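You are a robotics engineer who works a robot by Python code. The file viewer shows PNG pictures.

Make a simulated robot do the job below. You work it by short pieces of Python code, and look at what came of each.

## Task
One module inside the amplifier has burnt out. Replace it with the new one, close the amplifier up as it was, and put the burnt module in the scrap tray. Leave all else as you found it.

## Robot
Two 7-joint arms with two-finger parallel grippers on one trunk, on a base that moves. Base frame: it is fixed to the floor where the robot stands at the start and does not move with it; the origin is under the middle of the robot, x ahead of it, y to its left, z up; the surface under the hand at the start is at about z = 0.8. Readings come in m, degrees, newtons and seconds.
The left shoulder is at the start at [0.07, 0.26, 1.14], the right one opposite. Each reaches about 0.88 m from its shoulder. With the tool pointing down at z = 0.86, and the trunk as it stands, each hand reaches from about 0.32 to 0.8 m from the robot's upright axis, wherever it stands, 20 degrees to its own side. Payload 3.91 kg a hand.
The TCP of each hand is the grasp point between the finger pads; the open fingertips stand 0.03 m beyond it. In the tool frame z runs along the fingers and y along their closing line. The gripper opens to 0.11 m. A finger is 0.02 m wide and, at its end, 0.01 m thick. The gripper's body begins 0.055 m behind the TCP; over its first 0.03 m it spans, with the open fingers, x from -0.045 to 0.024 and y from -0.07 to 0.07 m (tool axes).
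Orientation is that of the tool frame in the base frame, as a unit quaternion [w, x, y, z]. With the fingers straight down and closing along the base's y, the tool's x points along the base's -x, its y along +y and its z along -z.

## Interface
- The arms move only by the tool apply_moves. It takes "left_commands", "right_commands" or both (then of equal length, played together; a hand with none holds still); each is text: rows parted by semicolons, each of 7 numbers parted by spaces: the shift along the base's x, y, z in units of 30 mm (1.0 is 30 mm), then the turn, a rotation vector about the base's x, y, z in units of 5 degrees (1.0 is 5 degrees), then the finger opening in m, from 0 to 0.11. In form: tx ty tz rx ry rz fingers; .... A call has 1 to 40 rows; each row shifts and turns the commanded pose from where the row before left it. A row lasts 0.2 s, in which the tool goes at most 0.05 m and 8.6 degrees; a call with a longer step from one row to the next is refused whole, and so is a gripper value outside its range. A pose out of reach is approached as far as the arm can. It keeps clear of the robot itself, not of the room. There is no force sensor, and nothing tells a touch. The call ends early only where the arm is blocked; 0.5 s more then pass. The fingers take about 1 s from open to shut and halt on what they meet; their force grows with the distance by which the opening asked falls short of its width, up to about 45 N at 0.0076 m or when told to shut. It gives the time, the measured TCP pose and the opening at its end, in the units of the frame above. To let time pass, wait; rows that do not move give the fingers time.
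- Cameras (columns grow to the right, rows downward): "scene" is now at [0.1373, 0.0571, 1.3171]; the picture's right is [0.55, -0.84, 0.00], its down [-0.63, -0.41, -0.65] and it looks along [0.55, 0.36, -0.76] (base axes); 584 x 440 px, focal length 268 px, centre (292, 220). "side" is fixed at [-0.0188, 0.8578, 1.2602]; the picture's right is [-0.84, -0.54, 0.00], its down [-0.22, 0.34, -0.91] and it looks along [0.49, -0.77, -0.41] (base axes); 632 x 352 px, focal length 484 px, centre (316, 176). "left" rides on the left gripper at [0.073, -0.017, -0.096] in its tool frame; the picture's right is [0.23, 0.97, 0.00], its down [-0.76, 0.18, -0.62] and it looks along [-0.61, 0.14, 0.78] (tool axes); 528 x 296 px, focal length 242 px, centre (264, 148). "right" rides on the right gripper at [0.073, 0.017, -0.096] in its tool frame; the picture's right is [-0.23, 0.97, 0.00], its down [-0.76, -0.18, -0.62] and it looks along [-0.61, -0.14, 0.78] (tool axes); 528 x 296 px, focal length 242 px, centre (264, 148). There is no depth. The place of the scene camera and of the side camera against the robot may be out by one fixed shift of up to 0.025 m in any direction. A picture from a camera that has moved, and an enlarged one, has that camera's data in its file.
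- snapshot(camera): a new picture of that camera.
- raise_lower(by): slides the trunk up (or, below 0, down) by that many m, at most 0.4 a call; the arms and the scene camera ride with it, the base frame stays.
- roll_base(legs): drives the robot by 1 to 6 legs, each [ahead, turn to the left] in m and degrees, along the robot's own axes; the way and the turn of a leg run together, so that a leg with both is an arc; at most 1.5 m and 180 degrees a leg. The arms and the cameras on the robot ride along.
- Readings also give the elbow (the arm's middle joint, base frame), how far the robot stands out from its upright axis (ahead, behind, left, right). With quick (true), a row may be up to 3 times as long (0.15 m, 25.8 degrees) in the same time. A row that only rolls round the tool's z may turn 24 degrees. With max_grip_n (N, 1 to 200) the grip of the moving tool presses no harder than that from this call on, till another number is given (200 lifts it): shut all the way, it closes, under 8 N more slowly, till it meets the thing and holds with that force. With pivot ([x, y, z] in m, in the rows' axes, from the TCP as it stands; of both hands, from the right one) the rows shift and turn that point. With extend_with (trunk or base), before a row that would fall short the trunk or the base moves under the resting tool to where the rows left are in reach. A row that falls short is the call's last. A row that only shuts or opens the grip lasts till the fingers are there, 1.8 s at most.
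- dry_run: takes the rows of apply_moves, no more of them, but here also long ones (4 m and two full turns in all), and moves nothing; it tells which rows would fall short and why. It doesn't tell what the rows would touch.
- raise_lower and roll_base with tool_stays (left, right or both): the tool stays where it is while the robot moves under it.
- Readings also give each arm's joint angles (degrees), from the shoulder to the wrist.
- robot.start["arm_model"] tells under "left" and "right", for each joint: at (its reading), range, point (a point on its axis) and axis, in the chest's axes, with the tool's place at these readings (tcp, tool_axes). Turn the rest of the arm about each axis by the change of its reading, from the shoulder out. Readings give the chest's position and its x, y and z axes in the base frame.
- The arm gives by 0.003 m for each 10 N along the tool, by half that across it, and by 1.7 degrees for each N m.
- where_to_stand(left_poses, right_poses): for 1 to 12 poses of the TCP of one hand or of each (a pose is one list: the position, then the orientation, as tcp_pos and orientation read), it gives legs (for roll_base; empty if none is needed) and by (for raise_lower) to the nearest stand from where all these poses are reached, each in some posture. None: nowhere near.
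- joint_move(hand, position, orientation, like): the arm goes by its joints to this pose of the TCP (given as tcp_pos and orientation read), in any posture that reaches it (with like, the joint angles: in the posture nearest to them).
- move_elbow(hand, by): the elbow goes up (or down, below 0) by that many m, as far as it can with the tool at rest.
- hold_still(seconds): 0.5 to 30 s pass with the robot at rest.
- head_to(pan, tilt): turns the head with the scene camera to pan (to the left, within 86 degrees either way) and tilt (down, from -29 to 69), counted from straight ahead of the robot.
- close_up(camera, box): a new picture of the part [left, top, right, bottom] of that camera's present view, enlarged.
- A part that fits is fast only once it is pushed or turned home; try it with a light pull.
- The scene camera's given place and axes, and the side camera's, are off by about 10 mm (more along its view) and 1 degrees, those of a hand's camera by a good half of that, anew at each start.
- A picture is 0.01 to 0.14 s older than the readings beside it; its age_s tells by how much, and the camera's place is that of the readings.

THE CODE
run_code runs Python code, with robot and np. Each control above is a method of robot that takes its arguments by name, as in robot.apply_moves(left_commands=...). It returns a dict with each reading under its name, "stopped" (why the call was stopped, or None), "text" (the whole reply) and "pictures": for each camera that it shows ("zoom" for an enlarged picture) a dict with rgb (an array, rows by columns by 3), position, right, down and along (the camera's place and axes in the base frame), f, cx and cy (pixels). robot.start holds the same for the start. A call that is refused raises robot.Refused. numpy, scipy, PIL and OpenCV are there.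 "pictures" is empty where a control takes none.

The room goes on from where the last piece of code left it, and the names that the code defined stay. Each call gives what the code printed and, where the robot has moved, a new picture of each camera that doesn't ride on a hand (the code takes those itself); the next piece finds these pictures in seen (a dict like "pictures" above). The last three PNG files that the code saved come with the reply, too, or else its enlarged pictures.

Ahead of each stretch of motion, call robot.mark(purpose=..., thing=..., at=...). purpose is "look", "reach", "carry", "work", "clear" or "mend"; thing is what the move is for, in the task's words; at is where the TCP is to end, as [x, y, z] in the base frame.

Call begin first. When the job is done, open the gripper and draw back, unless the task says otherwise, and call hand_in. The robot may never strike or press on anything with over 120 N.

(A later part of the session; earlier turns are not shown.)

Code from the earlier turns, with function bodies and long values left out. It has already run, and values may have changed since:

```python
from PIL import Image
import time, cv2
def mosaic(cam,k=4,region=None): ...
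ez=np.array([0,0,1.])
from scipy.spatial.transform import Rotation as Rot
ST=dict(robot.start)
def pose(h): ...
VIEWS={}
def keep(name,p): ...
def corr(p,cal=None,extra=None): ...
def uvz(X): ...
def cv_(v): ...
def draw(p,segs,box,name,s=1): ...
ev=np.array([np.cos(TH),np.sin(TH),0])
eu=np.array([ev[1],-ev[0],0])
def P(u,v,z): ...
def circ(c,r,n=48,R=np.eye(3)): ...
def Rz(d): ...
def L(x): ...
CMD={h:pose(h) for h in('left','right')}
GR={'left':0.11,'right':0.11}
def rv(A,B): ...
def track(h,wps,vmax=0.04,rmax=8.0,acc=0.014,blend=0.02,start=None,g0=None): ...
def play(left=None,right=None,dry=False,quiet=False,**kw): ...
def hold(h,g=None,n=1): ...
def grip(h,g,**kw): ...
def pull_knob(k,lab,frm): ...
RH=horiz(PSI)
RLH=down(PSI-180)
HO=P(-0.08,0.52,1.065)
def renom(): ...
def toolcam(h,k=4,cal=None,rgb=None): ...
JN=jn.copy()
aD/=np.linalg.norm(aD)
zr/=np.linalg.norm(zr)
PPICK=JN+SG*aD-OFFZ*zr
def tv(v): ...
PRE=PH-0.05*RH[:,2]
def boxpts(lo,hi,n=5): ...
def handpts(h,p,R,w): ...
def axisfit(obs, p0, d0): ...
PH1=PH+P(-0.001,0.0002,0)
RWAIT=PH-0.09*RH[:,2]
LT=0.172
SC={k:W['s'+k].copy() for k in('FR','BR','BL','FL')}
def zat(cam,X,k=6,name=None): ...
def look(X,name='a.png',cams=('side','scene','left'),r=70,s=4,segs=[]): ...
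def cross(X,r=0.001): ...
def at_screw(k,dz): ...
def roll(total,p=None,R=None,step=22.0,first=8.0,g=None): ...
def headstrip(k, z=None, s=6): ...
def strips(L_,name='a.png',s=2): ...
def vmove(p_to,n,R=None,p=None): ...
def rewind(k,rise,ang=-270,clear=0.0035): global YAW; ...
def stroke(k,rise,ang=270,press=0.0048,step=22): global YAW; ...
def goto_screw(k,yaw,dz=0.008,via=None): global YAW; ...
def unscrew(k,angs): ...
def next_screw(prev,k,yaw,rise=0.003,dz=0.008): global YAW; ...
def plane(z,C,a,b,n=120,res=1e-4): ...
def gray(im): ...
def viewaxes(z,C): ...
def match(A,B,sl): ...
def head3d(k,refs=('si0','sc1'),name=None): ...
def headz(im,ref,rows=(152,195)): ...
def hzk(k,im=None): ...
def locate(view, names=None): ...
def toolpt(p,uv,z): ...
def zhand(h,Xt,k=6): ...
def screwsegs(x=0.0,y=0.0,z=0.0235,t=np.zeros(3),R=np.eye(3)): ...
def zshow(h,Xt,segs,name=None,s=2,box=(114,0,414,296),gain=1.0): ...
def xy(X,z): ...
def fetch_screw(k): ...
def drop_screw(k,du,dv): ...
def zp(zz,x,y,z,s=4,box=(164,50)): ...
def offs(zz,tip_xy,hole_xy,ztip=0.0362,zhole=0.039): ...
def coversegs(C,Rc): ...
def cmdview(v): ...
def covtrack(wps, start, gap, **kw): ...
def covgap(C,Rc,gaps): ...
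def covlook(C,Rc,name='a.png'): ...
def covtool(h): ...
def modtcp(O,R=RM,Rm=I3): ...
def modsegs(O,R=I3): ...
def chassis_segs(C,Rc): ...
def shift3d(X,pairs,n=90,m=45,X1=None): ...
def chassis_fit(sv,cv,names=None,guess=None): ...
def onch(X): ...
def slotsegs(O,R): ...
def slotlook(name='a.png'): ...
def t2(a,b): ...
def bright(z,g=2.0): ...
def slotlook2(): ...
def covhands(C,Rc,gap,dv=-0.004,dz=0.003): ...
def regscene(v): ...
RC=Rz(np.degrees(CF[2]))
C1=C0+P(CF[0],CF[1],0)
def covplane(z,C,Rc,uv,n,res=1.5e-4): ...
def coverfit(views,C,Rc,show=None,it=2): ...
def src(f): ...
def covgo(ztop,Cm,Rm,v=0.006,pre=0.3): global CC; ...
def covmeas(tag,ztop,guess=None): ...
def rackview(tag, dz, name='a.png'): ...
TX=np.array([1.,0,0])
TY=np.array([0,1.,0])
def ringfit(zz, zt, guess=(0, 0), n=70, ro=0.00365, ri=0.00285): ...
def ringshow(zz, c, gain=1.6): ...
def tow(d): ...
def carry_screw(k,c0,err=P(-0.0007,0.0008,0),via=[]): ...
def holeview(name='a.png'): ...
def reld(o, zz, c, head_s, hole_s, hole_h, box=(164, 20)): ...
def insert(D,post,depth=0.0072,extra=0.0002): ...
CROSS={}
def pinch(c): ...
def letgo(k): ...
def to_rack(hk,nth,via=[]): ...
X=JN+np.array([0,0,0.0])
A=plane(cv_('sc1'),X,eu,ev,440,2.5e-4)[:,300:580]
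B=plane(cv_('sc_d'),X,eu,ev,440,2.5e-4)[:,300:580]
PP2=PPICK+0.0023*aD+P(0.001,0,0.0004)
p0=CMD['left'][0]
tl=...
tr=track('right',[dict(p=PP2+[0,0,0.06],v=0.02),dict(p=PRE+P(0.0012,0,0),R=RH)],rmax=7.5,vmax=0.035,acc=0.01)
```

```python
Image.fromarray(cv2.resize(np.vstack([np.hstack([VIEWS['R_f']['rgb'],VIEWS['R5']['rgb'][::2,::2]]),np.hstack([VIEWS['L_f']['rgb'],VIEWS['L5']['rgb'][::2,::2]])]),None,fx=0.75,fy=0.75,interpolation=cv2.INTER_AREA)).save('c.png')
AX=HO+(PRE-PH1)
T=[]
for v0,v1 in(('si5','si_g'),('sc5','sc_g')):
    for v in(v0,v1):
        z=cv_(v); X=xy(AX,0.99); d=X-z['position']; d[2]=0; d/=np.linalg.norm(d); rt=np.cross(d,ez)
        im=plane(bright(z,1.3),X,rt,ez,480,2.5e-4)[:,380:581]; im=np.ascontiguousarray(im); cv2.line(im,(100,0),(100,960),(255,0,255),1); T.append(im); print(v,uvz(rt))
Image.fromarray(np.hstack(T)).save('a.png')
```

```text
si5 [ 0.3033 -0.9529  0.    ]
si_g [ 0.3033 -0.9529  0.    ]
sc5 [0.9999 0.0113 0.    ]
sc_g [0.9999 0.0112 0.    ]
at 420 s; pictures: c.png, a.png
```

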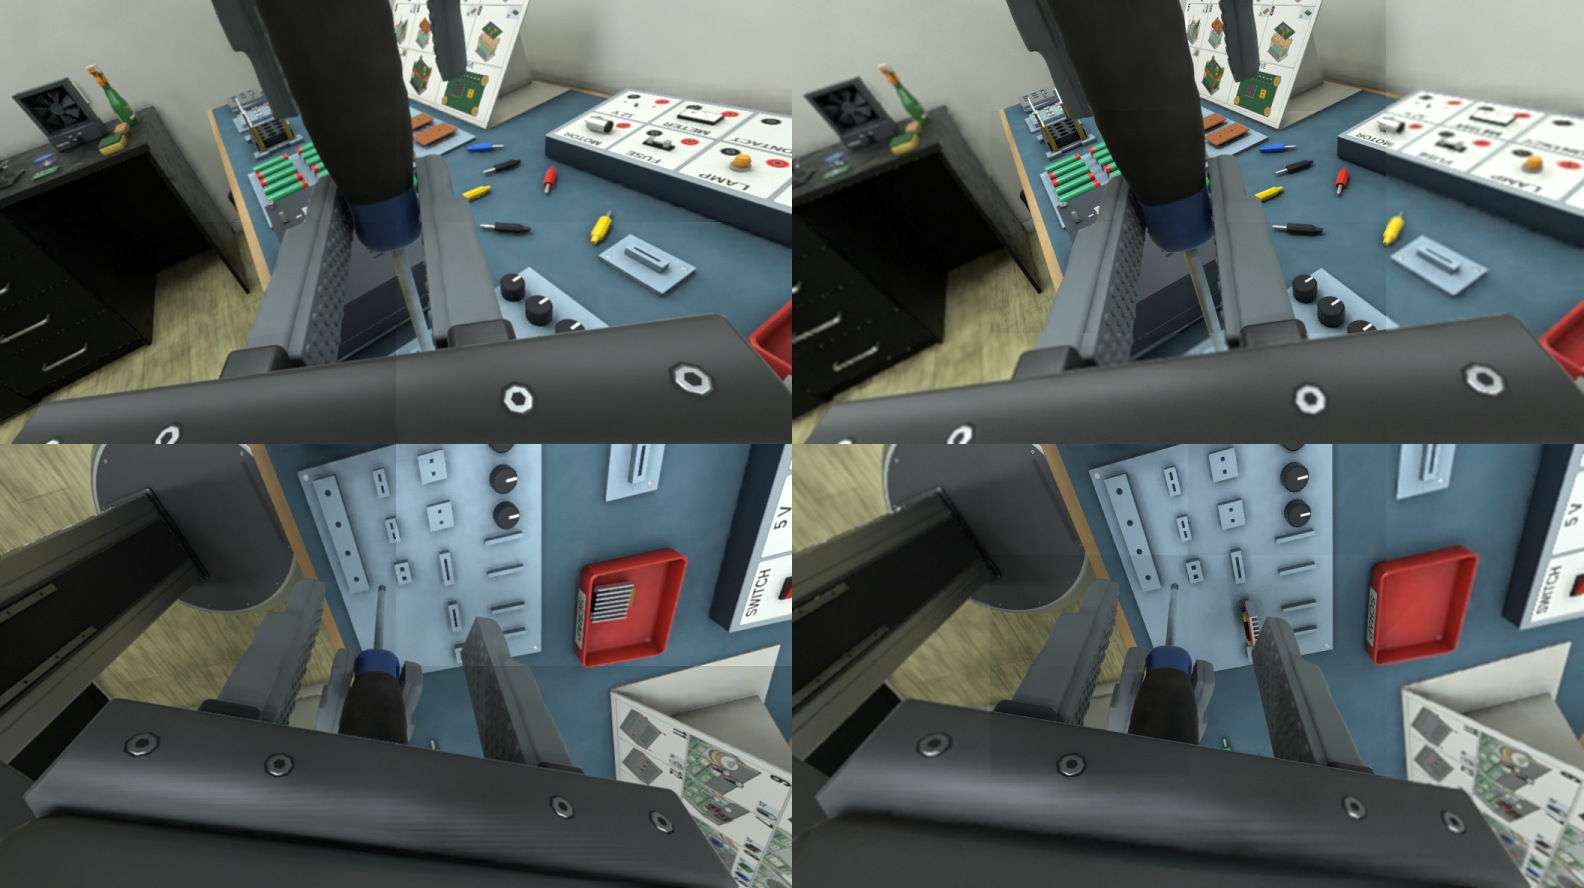

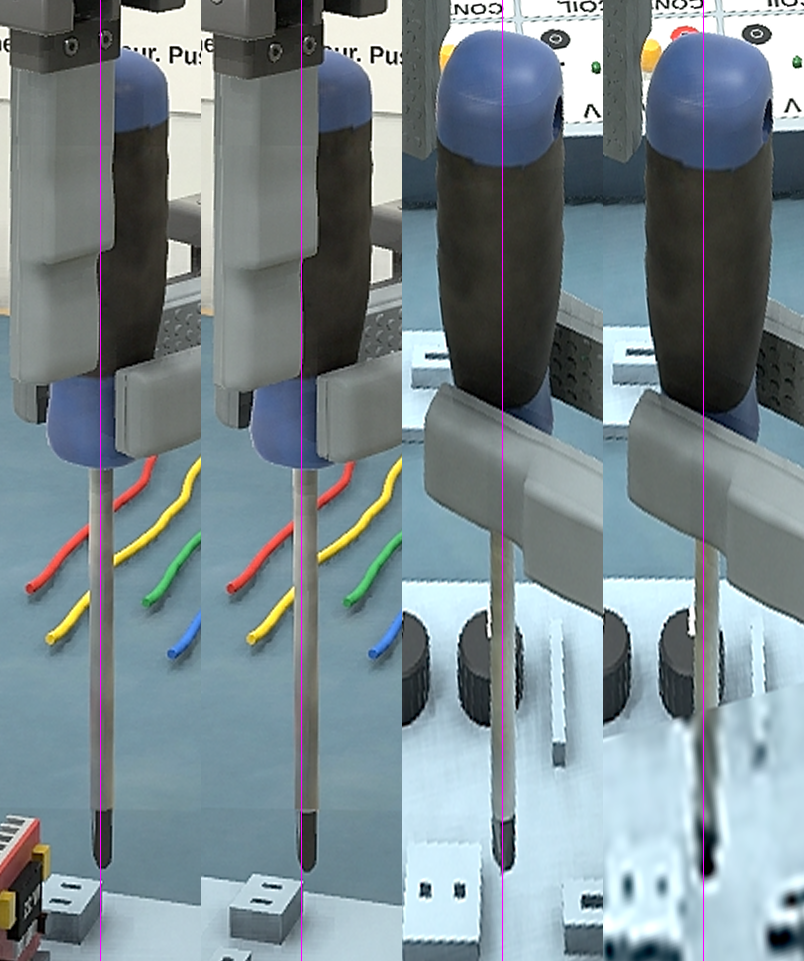

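```python
RH3=Rot.from_rotvec(np.radians(-0.3)*ev).as_matrix()@RH
PH3=PH1+P(0.0003,0,0)
play(right=track('right',[dict(p=PH3,R=RH3)],vmax=0.012,acc=0.005))
def axisview(name='a.png',X0=HO,zc=0.985):
    T=[]
    for cam,reg in(('side',(158,0,316,264)),('scene',(250,100,396,320))):
        z=corr(mosaic(cam,4,reg)); X=xy(X0,zc); d=X-z['position']; d[2]=0; d/=np.linalg.norm(d); rt=np.cross(d,ez)
        im=np.ascontiguousarray(plane(bright(z,1.3),X,rt,ez,480,2.5e-4)[:,280:681]); cv2.line(im,(200,0),(200,960),(255,0,255),1); T.append(im); print(cam,uvz(rt))
    Image.fromarray(np.hstack(T)).save(name)
keep('L_g',mosaic('left',4))
axisview()
S=[(np.array([0,0,-0.02]),np.array([0,0,LT]))]+circ(np.array([0,0,LT]),0.003)+circ(np.array([0,0,0.07]),0.012)
i1=draw(tv('L_g'),S,(700,0,1500,900),None,1); i2=draw(tv('L6'),S,(700,0,1500,900),None,1); Image.fromarray(np.hstack([i1,i2])).save('b.png')
```

```text
right 6 rows; uvz [-0.0628  0.5103  1.0131] err mm [-1.2  0.   0.1] deg [-0.2  -0.05 -0.39] w 0.0263 q [70.2, 33.7, -95.0, 123.5, 17.2, -29.3, -115.8] t 421.4
side [ 0.3463 -0.9381  0.    ]
scene [0.9913 0.1314 0.    ]
at 421 s; pictures: scene, side, a.png, b.png
```

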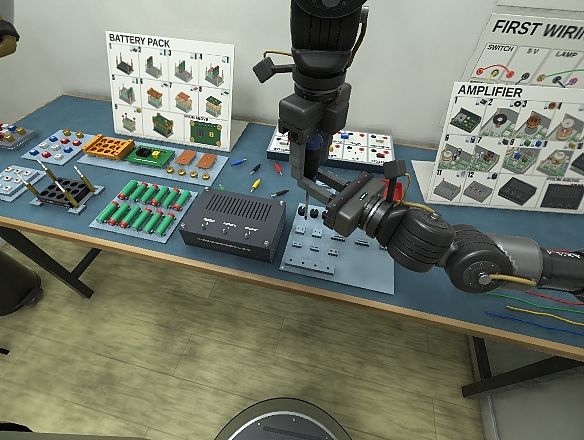

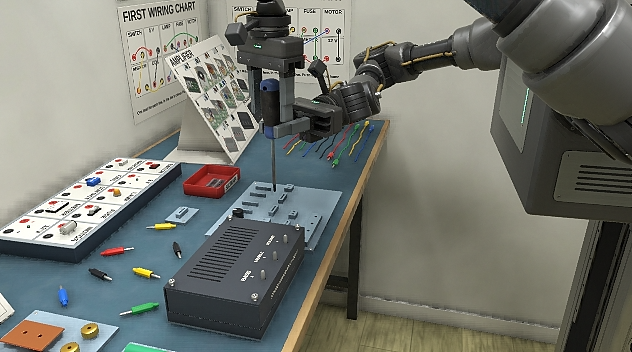

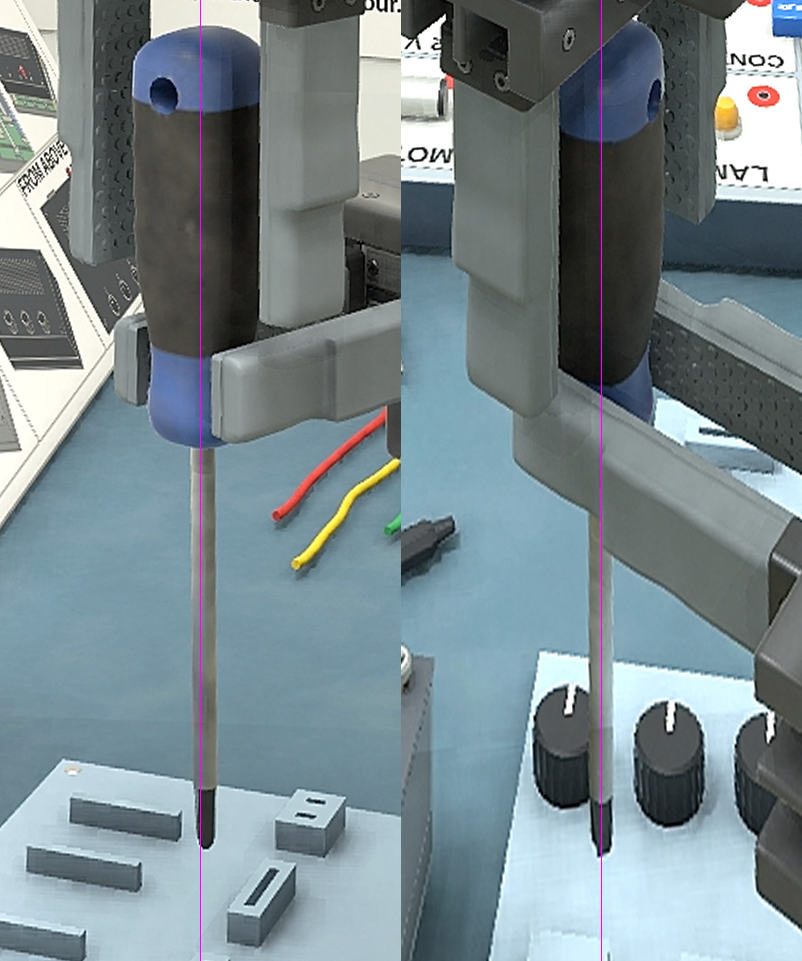

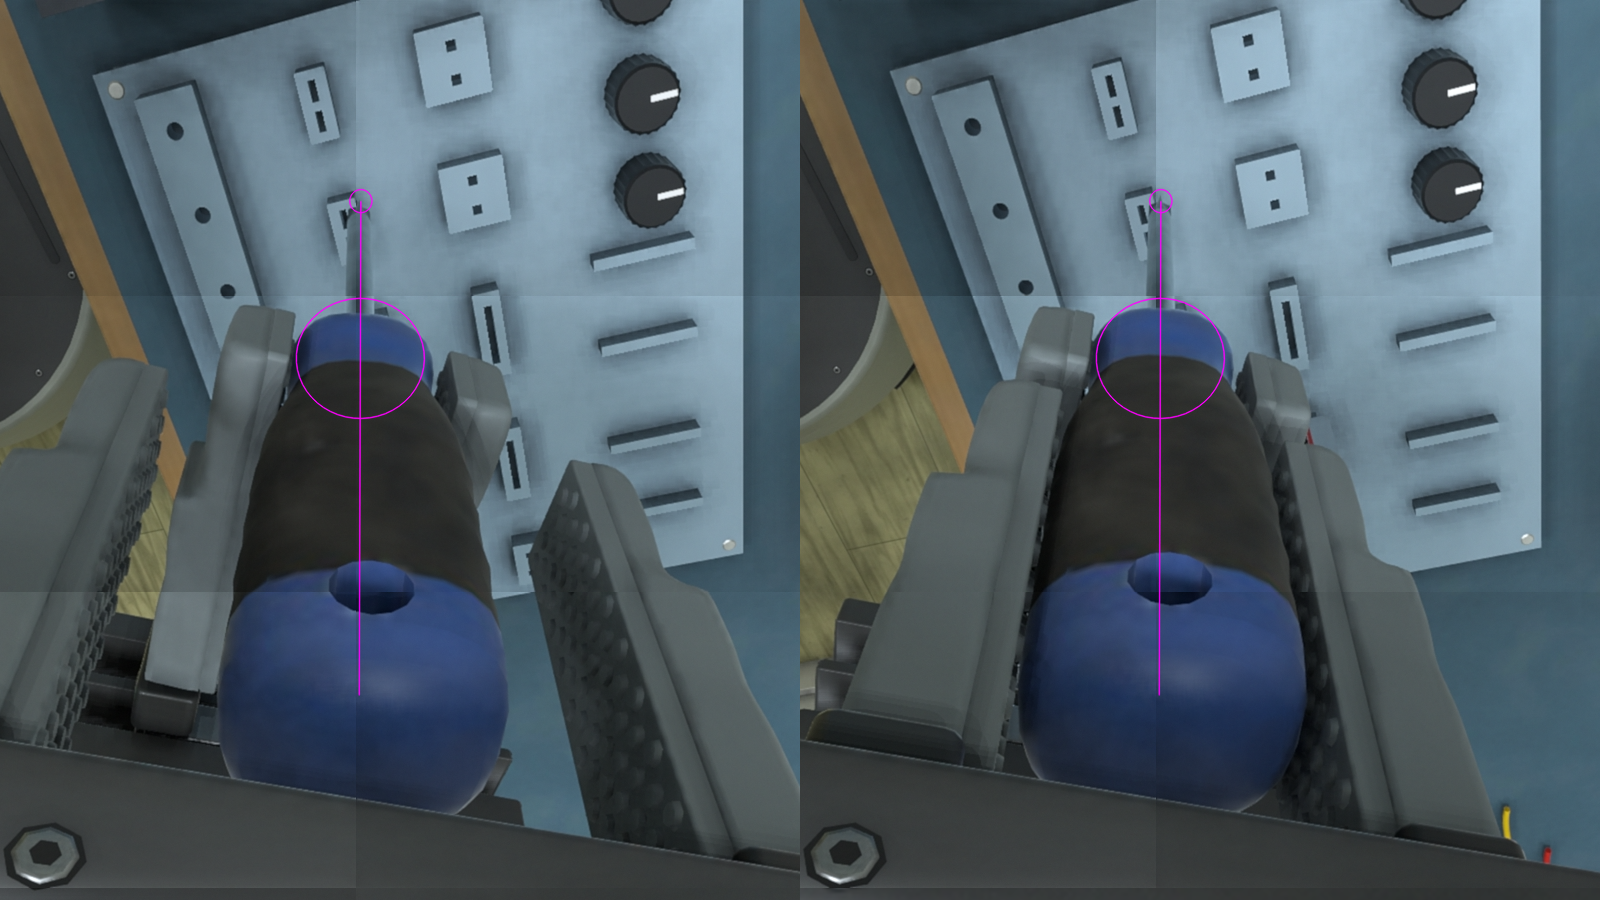

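```python
PH3=PH3+0.001*RLH[:,0]
robot.mark(purpose='reach',thing='screwdriver',at=L(CMD['left'][0]))
play(right=[(PH3,RH3,0.0)]*2,left=hold('left',0.05)+hold('left',0.04))
grip('left',0.0,max_grip_n=200)
keep('L_h',mosaic('left',4))
i1=draw(tv('L_h'),S,(700,0,1500,900),None,1); i2=draw(tv('L6'),S,(700,0,1500,900),None,1); Image.fromarray(np.hstack([i1,i2])).save('b.png')
```

```text
left 2 rows; uvz [-0.0794  0.5197  1.065 ] err mm [-0.4 -0.3 -0. ] deg [0.17 0.19 0.18] w 0.0405 q [127.3, 1.6, -114.3, 86.9, -69.4, 38.3, 52.5] t 422.0
right 2 rows; uvz [-0.0626  0.5101  1.0135] err mm [-0.1 -0.7  0.5] deg [-0.28 -0.08 -0.44] w 0.0263 q [70.1, 33.6, -95.0, 123.4, 17.3, -29.3, -115.8] t 422.0
left 1 rows; uvz [-0.0793  0.5197  1.0649] err mm [-0.3 -0.3 -0.1] deg [0.02 0.26 0.18] w 0.0324 q [127.3, 1.5, -114.4, 86.8, -69.4, 38.4, 52.5] t 422.6
at 423 s; pictures: scene, side, b.png
```

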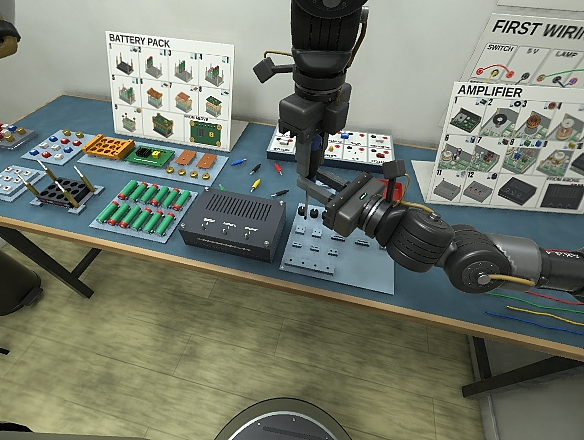

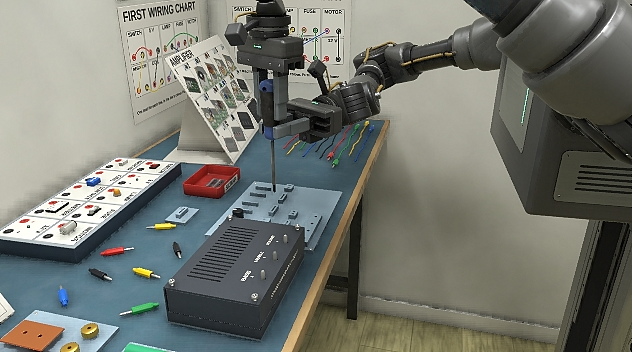

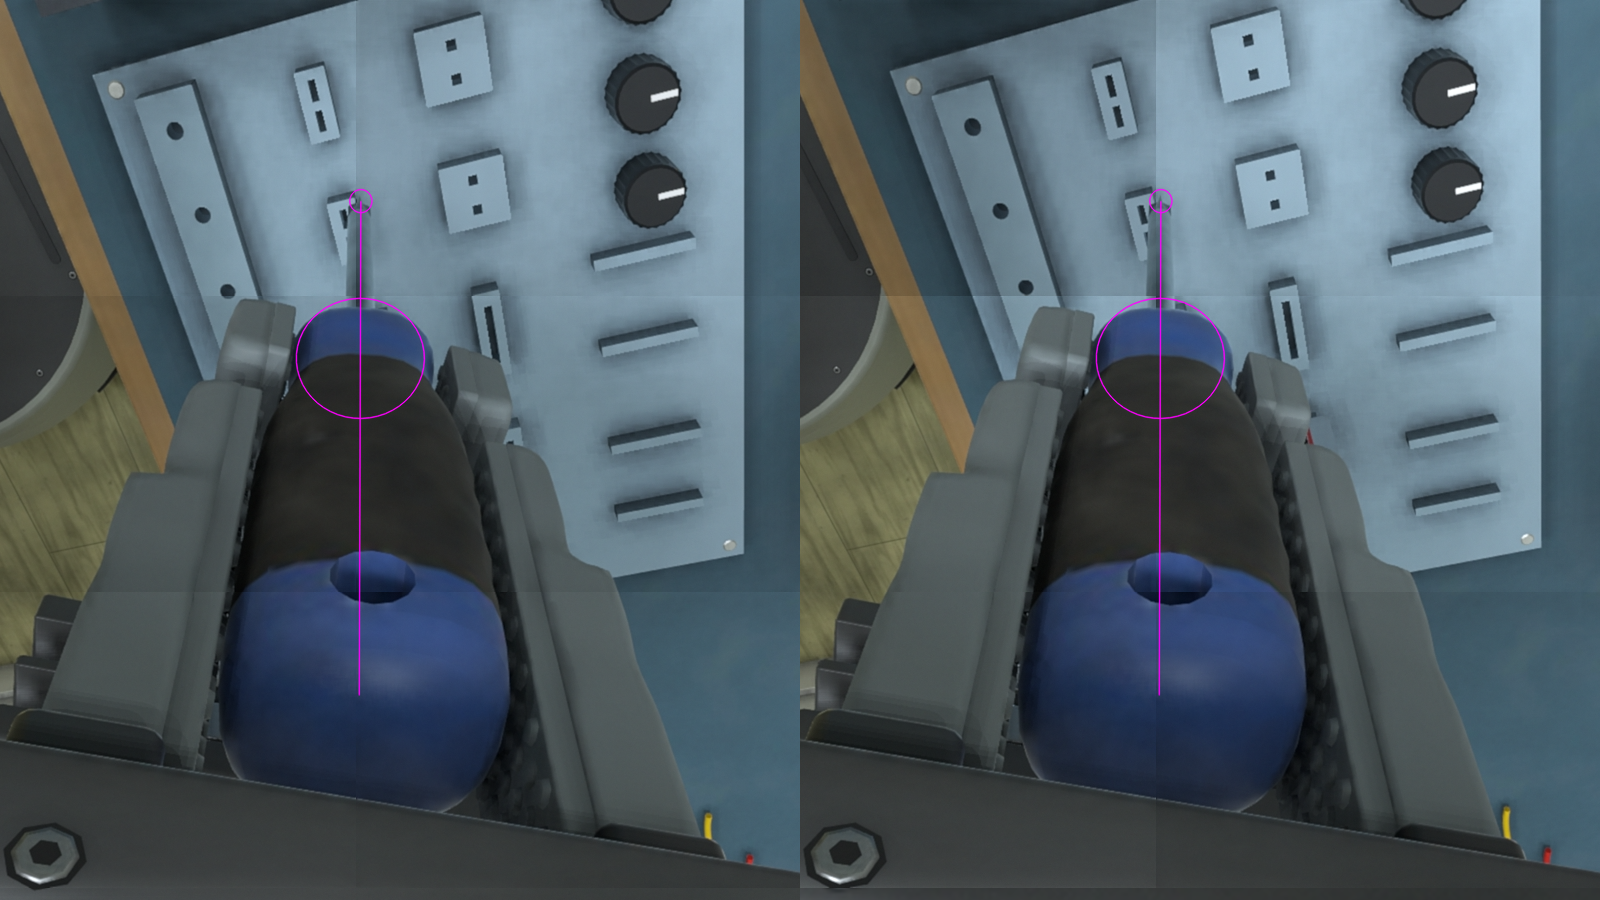

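```python
robot.mark(purpose='clear',thing='screwdriver',at=L(RWAIT))
grip('right',0.05)
play(right=track('right',[dict(p=RWAIT+(PH3-PH1))],vmax=0.025,acc=0.008))
SC0={k:v.copy() for k,v in SC.items()}
REF0={k:headstrip(k,cv_('si0')) for k in SC}
SC={k:onch(SC0[k]) for k in SC0}
LOOSE={k:headstrip(k) for k in SC}
strips([(k+' orig',REF0[k]) for k in SC]+[('',REF0['FR']*0)]+[(k+' loose',LOOSE[k]) for k in SC],'b.png')
print({k:headz(LOOSE[k],REF0[k],(128,180)) for k in SC})
keep('L_i',mosaic('left',4)); 
COR=P(0.0013,0.0005,0.0003); YAW=-100; TURN={}
goto_screw('FR',17.4+CROSS['FR']-90,dz=0.0032+0.004)
o=look(SC['FR']+[0,0,0.005],'a.png',segs=cross(SC['FR']+[0,0,0.0032+0.004],0.0008))
```

```text
right 1 rows; uvz [-0.0638  0.5113  1.0116] err mm [-1.3  0.5 -1.4] deg [-0.31 -0.01 -0.5 ] w 0.0506 q [70.0, 33.6, -95.0, 123.4, 17.3, -29.4, -115.9] t 423.4
right 6 rows; uvz [0.017  0.4675 1.0124] err mm [-1.4 -1.6 -0.6] deg [-0.24  0.03 -0.33] w 0.0506 q [67.3, 47.6, -96.2, 135.8, 19.5, -26.6, -120.3] t 425.2
{'FR': (np.float64(3.0), np.float64(0.8), 0.75), 'BR': (np.float64(3.2), np.float64(0.3), 0.7), 'BL': (np.float64(3.4), np.float64(-0.1), 0.88), 'FL': (np.float64(3.1), np.float64(-0.2), 0.93)}
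left 6 rows; uvz [-0.1493  0.4557  1.0472] err mm [-1.3 -0.1 -1.3] deg [-0.07 -0.32 -0.16] w 0.0327 q [126.9, 16.6, -108.4, 110.1, -70.5, 30.7, 80.4] t 426.8
at 427 s; pictures: scene, side, b.png, a.png
```

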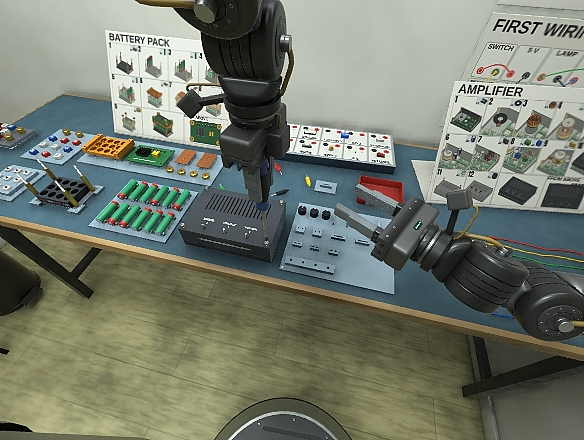

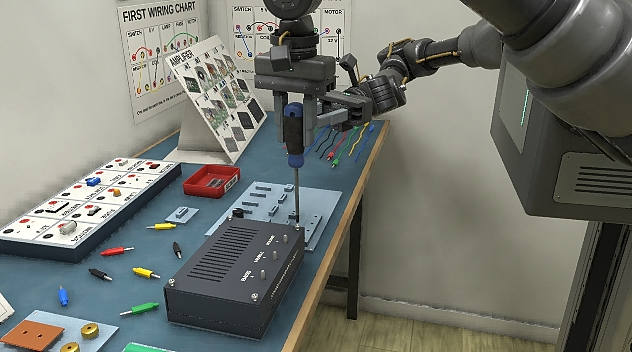

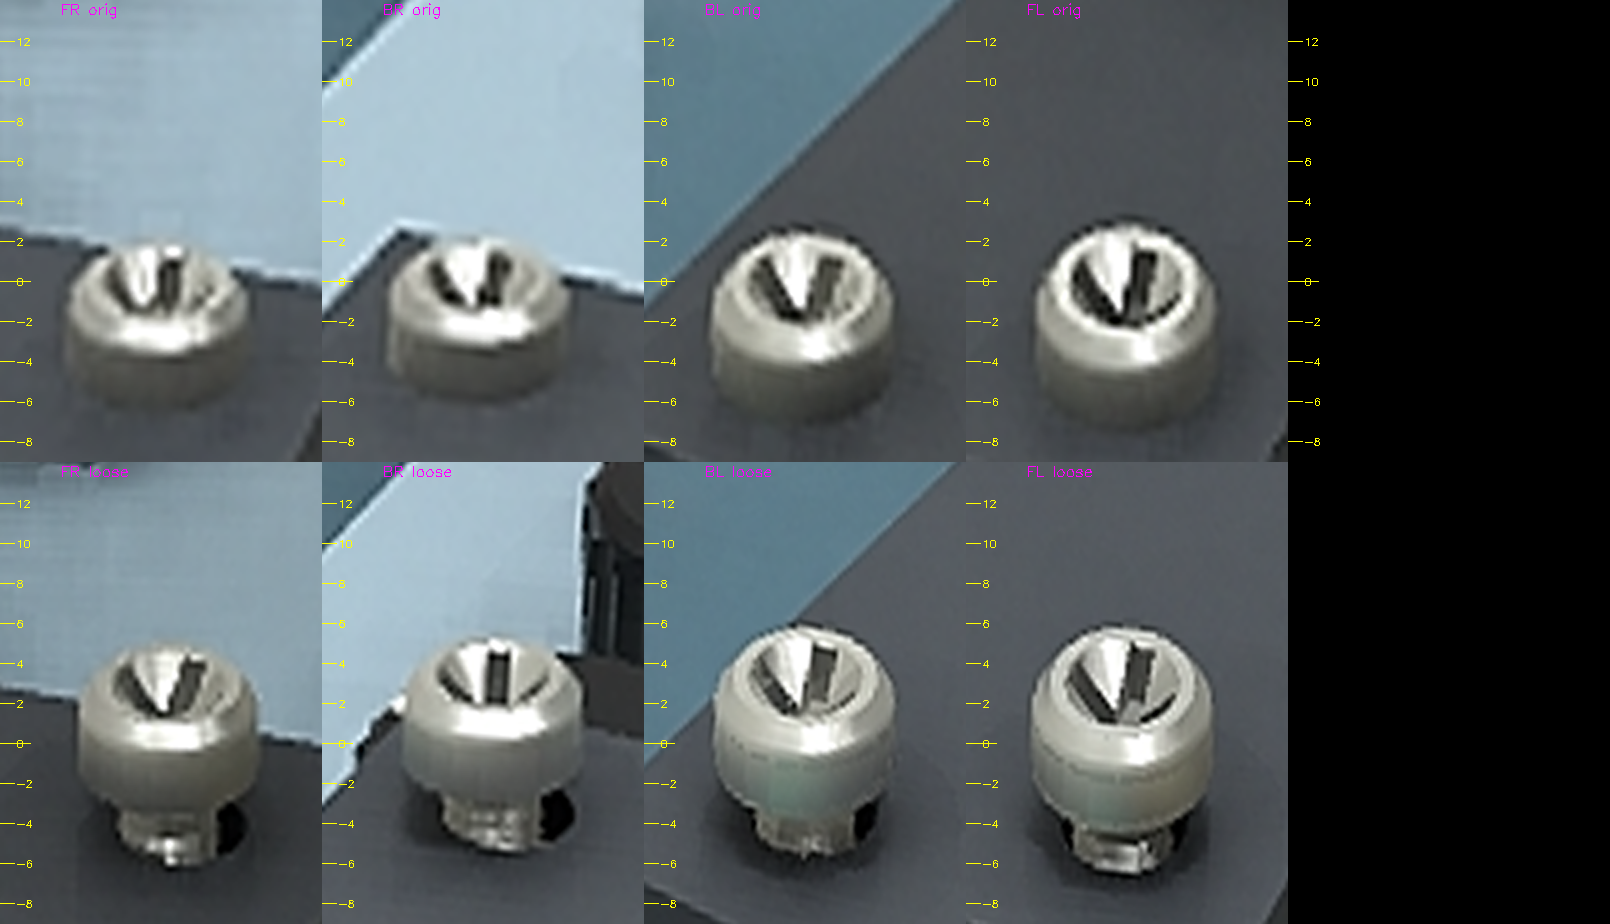

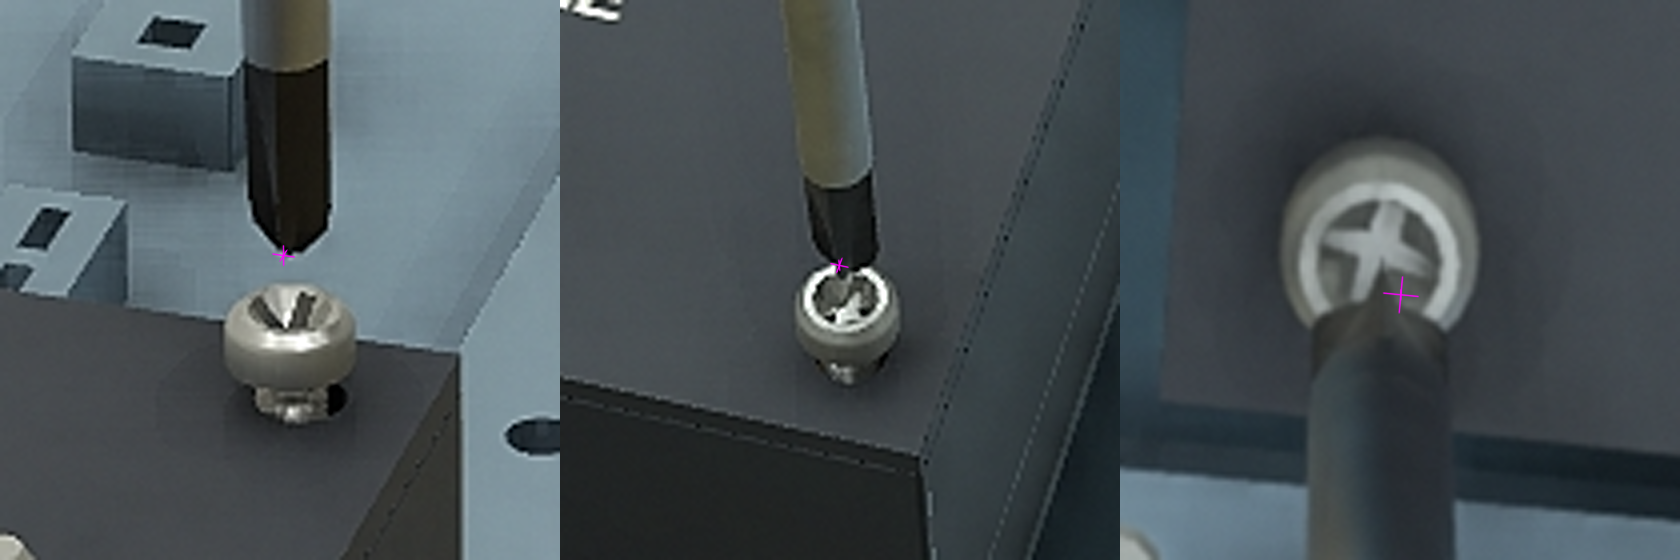

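```python
robot.mark(purpose='work',thing='front right cover screw',at=L(at_screw('FR',-0.004)))
RISE=lambda k: 0.0032+TURN.get(k,0)/360*0.0008
def tight(k,ang,step=22):
    stroke(k,RISE(k)-0.0003,ang=-ang,press=0.0045,step=step)
    p,R=pose('left'); print(k,'turned',-TURN[k],'yaw',round(YAW,1),'j7',ST['left_joint angles'][6],'lag deg',np.round(np.degrees(uvz(rv(CMD['left'][1],R))),2),'err mm',np.round(uvz(p-CMD['left'][0])*1000,1),'w',ST['left_grip_width'])
    im=headstrip(k); SEQ.append(('%s %d'%(k,-TURN[k]),im)); print('   head',[float(x) for x in headz(im,REF0[k],(150,200))],'expected',round(RISE(k)*1000,2)); return im
SEQ=[('FR loose',LOOSE['FR'])]
tight('FR',217)
strips(SEQ,'b.png')
o=look(SC['FR']+[0,0,0.005],'a.png')
```

```text
FR turned 217 yaw -297.6 j7 -131.8 lag deg [-0.11 -0.03 -0.24] err mm [-2.6 -1.1 -0.3] w 0.0327
   head [2.4, 0.4, 0.86] expected 2.72
at 430 s; pictures: scene, side, b.png, a.png
```

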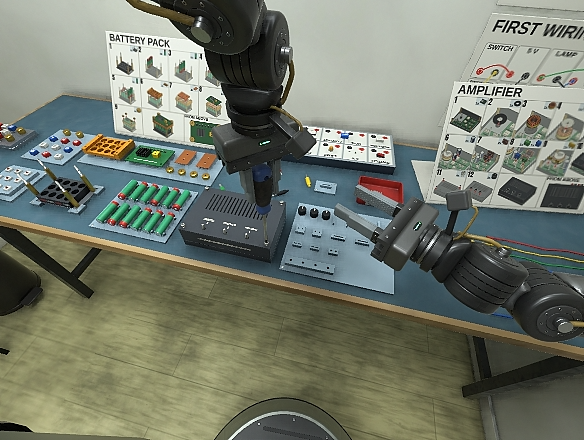

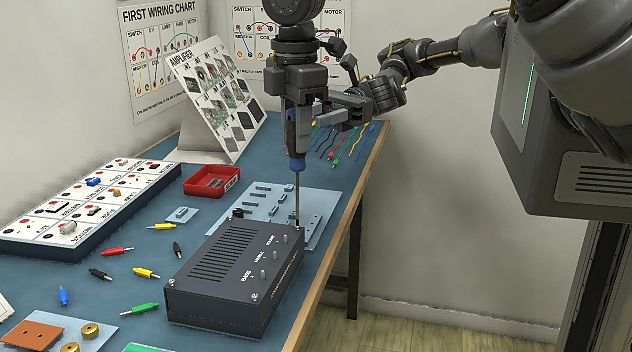

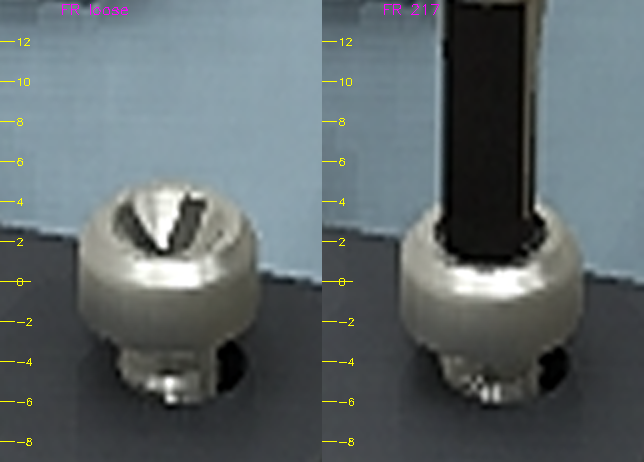

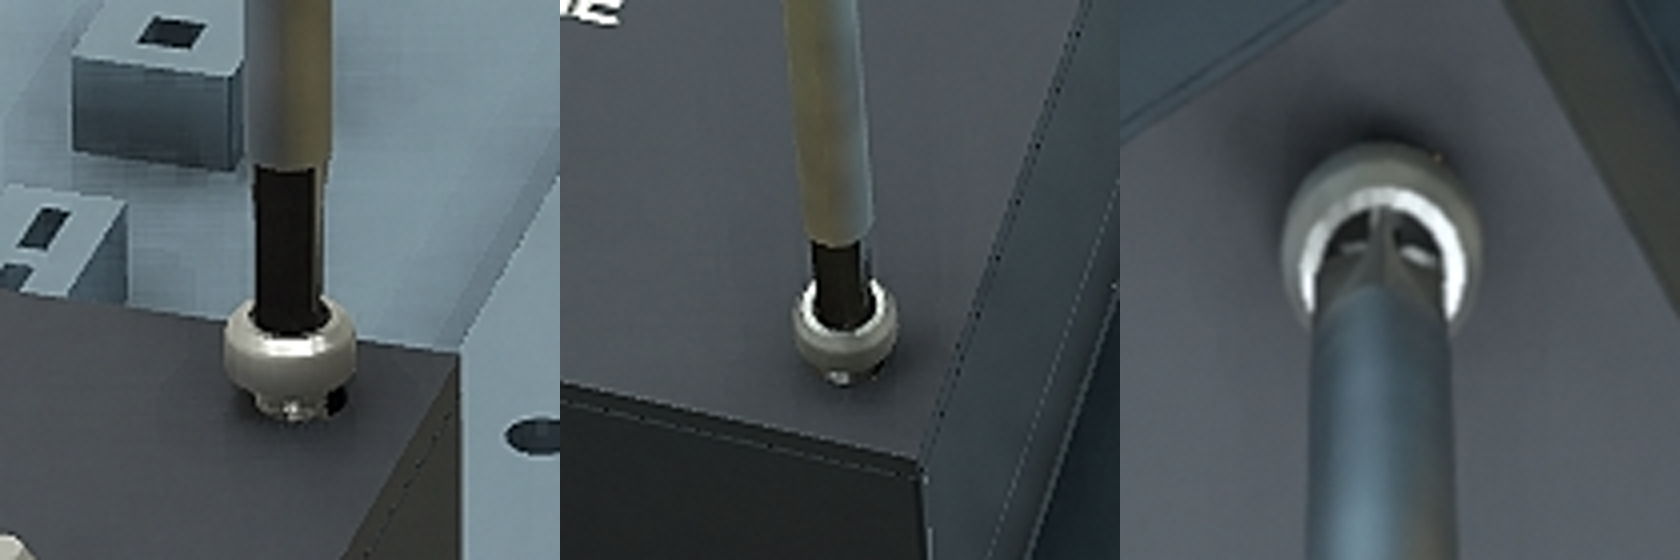

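```python
def hgt(k,im):
    # sink of the head against its loose picture, sub-pixel
    a=gray(im).astype(np.float32); b=gray(LOOSE[k]).astype(np.float32); r0,r1=(128,160) if k[1]=='R' else (133,168)
    m=cv2.matchTemplate(a[r0-5:r1+45,20:146],b[r0:r1,35:131],cv2.TM_CCOEFF_NORMED); iy,ix=np.unravel_index(m.argmax(),m.shape)
    d=0.5*(m[iy-1,ix]-m[iy+1,ix])/(m[iy-1,ix]-2*m[iy,ix]+m[iy+1,ix]) if 0<iy<m.shape[0]-1 else 0
    return round(float((iy+d-5)*0.1),2),round(float(m.max()),2)
print(hgt('FR',SEQ[-1][1]))
for i in range(3):
    rewind('FR',RISE('FR'),ang=270); im=tight('FR',270); print('   sunk',hgt('FR',im))
strips(SEQ,'b.png')
o=look(SC['FR']+[0,0,0.005],'a.png')
```

```text
(0.52, 0.98)
FR turned 487 yaw -297.6 j7 -131.5 lag deg [-0.22 -0.05 -0.3 ] err mm [-1.9  0.1  0.4] w 0.0327
   head [1.8, 0.4, 0.89] expected 2.12
   sunk (1.09, 0.98)
FR turned 757 yaw -297.6 j7 -131.1 lag deg [-0.11 -0.03 -0.04] err mm [-1.9 -0.9 -0.1] w 0.0327
   head [1.2, 0.5, 0.89] expected 1.52
   sunk (1.71, 0.98)
FR turned 1027 yaw -297.6 j7 -131.0 lag deg [-0.22 -0.05  0.02] err mm [-1.6 -0.7  0.3] w 0.0327
   head [0.6, 0.5, 0.9] expected 0.92
   sunk (2.3, 0.99)
at 453 s; pictures: scene, side, b.png, a.png
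```

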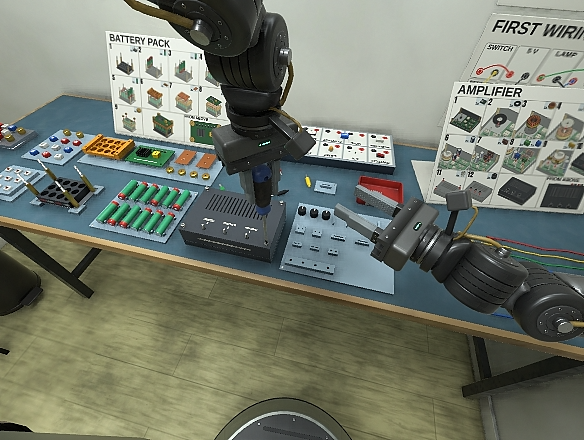

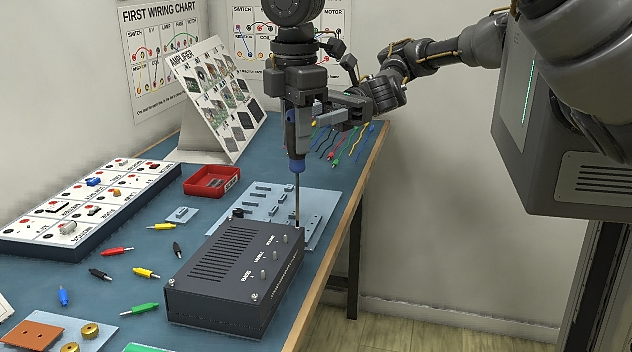

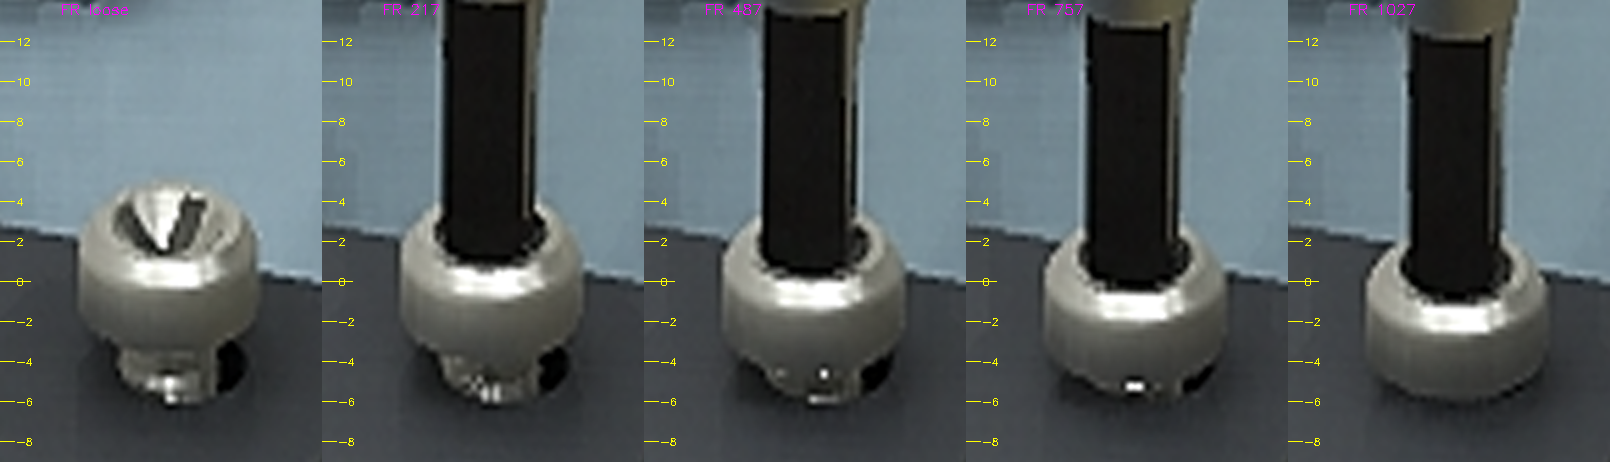

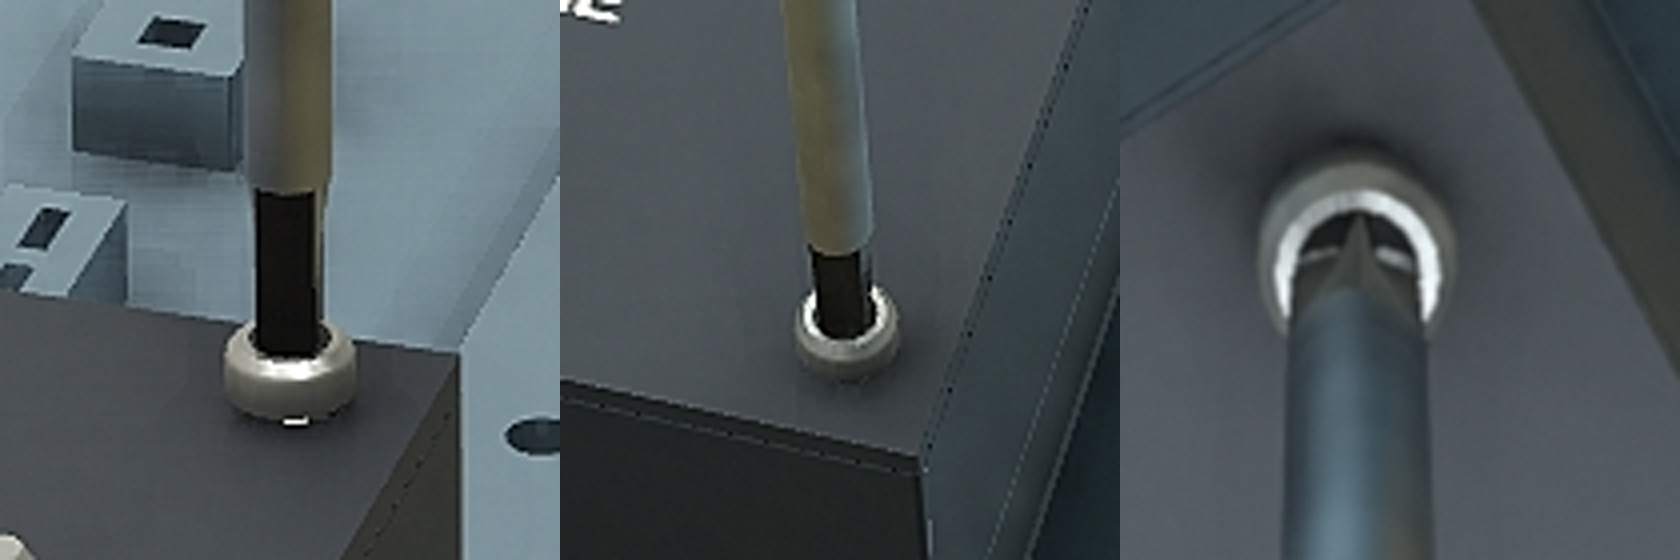

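```python
rewind('FR',RISE('FR'),ang=270); im=tight('FR',270); h=hgt('FR',im); print('   sunk',h)
assert h[0]>2.83 and abs(np.degrees(uvz(rv(CMD['left'][1],pose('left')[1])))[2])<0.7
rewind('FR',RISE('FR'),ang=180); im=tight('FR',115,step=16); print('   sunk',hgt('FR',im))
strips(SEQ[-3:]+[('orig',REF0['FR'])],'b.png')
o=look(SC['FR']+[0,0,0.005],'a.png')
```

```text
FR turned 1297 yaw -297.6 j7 -130.9 lag deg [-0.17  0.2   0.37] err mm [-1.  -1.4 -0.1] w 0.0327
   head [0.0, 0.5, 0.9] expected 0.32
   sunk (2.91, 0.98)
FR turned 1412 yaw -232.6 j7 -67.5 lag deg [-0.24  0.08  0.24] err mm [-1.1 -0.7  0.3] w 0.0327
   head [-0.2, 0.4, 0.9] expected 0.06
   sunk (3.19, 0.97)
at 466 s; pictures: scene, side, b.png, a.png
```

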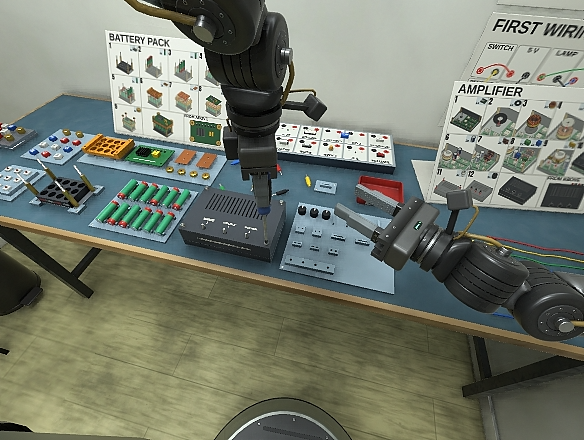

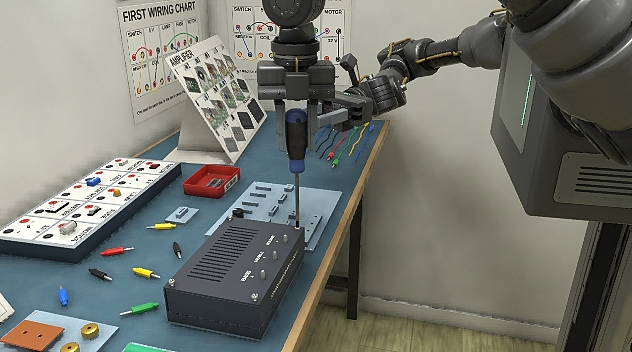

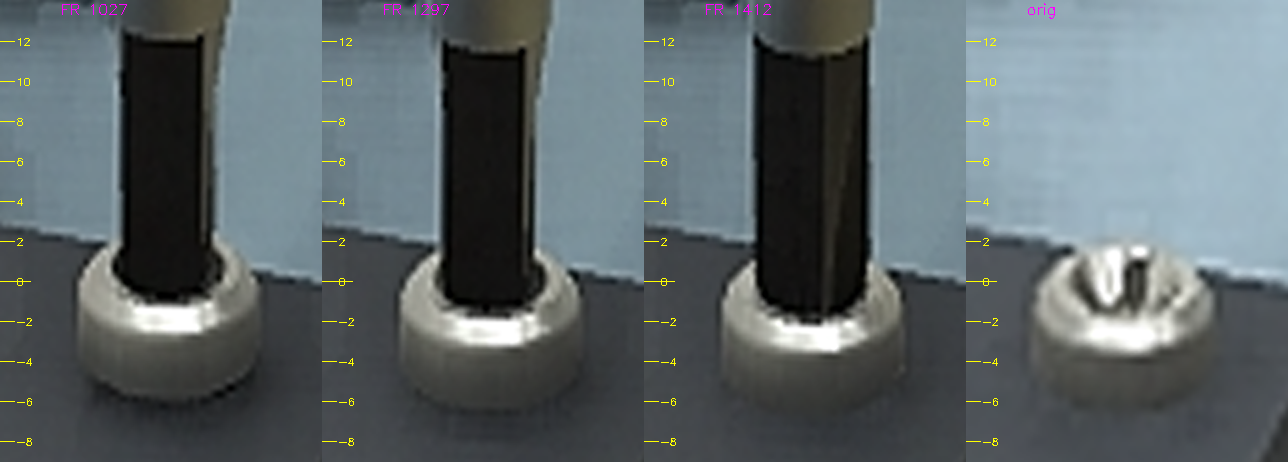

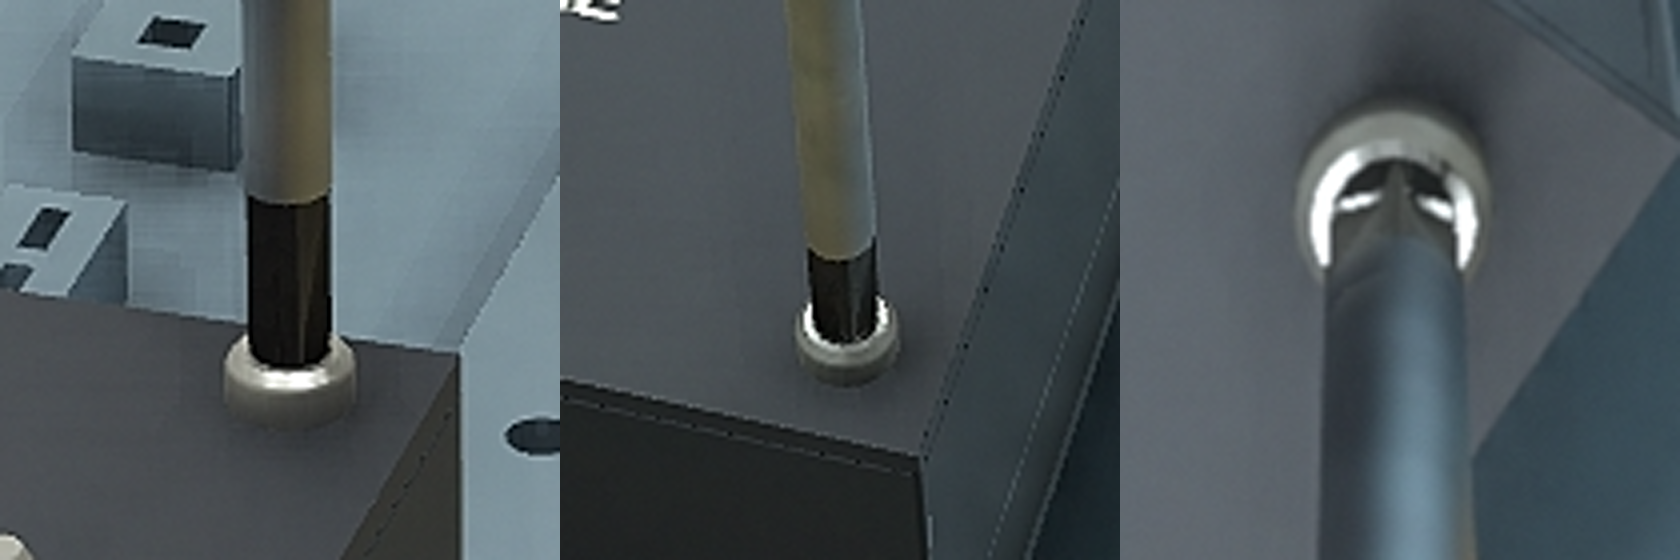

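```python
FAR={'FR':'BL','BL':'FR','BR':'FL','FL':'BR'}
def casepic(k):
    X=C1+RC@P(-np.sign(uvz(SC[k])[0]-uvz(C1)[0])*0.05,-0.035,0); z=zat('side',X); return plane(z,X,eu,ev,120,1e-4)
def tipcrop():
    zz=zhand('left',np.array([0,0,LT-0.003])); im=plane(bright(zz,1.5),np.array([0,0,LT-0.003]),TY,TX,160,0.4e-4); return im
def snug(k,ang,ref):
    global YAW
    n=max(1,int(np.ceil(ang/6))); p,R=CMD['left']
    play(left=[(p,Rz(-ang*(i+1)/n)@R,0.0) for i in range(n)],quiet=True); YAW-=ang; TURN[k]-=ang
    pp,RR_=pose('left'); im=headstrip(k); SEQ.append(('%s %d'%(k,-TURN[k]),im)); TIP.append(tipcrop())
    d,cc=match(ref,casepic(k),(slice(40,200),slice(40,200))); lag=np.degrees(uvz(rv(CMD['left'][1],RR_)))
    print(k,-TURN[k],'j7',ST['left_joint angles'][6],'lag',np.round(lag,2),'err',np.round(uvz(pp-CMD['left'][0])*1000,1),'w',ST['left_grip_width'],'sunk',hgt(k,im),'case moved',np.round(d*1000,1))
    return lag[2],np.linalg.norm(d)
ref=casepic('FR'); TIP=[tipcrop()]
for a in(12,10,8):
    lag,mv=snug('FR',a,ref)
    if lag>0.6 or mv>0.0003: break
strips(SEQ[-4:],'b.png'); Image.fromarray(np.hstack(TIP)).save('a.png')
```

```text
FR 1424 j7 -79.6 lag [-0.07  0.09  0.02] err [-0.8 -0.5  0.3] w 0.0327 sunk (3.21, 0.97) case moved [0. 0.]
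FR 1434 j7 -89.4 lag [-0.16  0.03  0.38] err [-1.3 -0.1  0.2] w 0.0327 sunk (3.23, 0.97) case moved [0. 0.]
FR 1442 j7 -97.3 lag [ 0.02 -0.26  0.14] err [-1.5 -0.7  0.2] w 0.0327 sunk (3.24, 0.97) case moved [0. 0.]
at 469 s; pictures: scene, side, b.png, a.png
```

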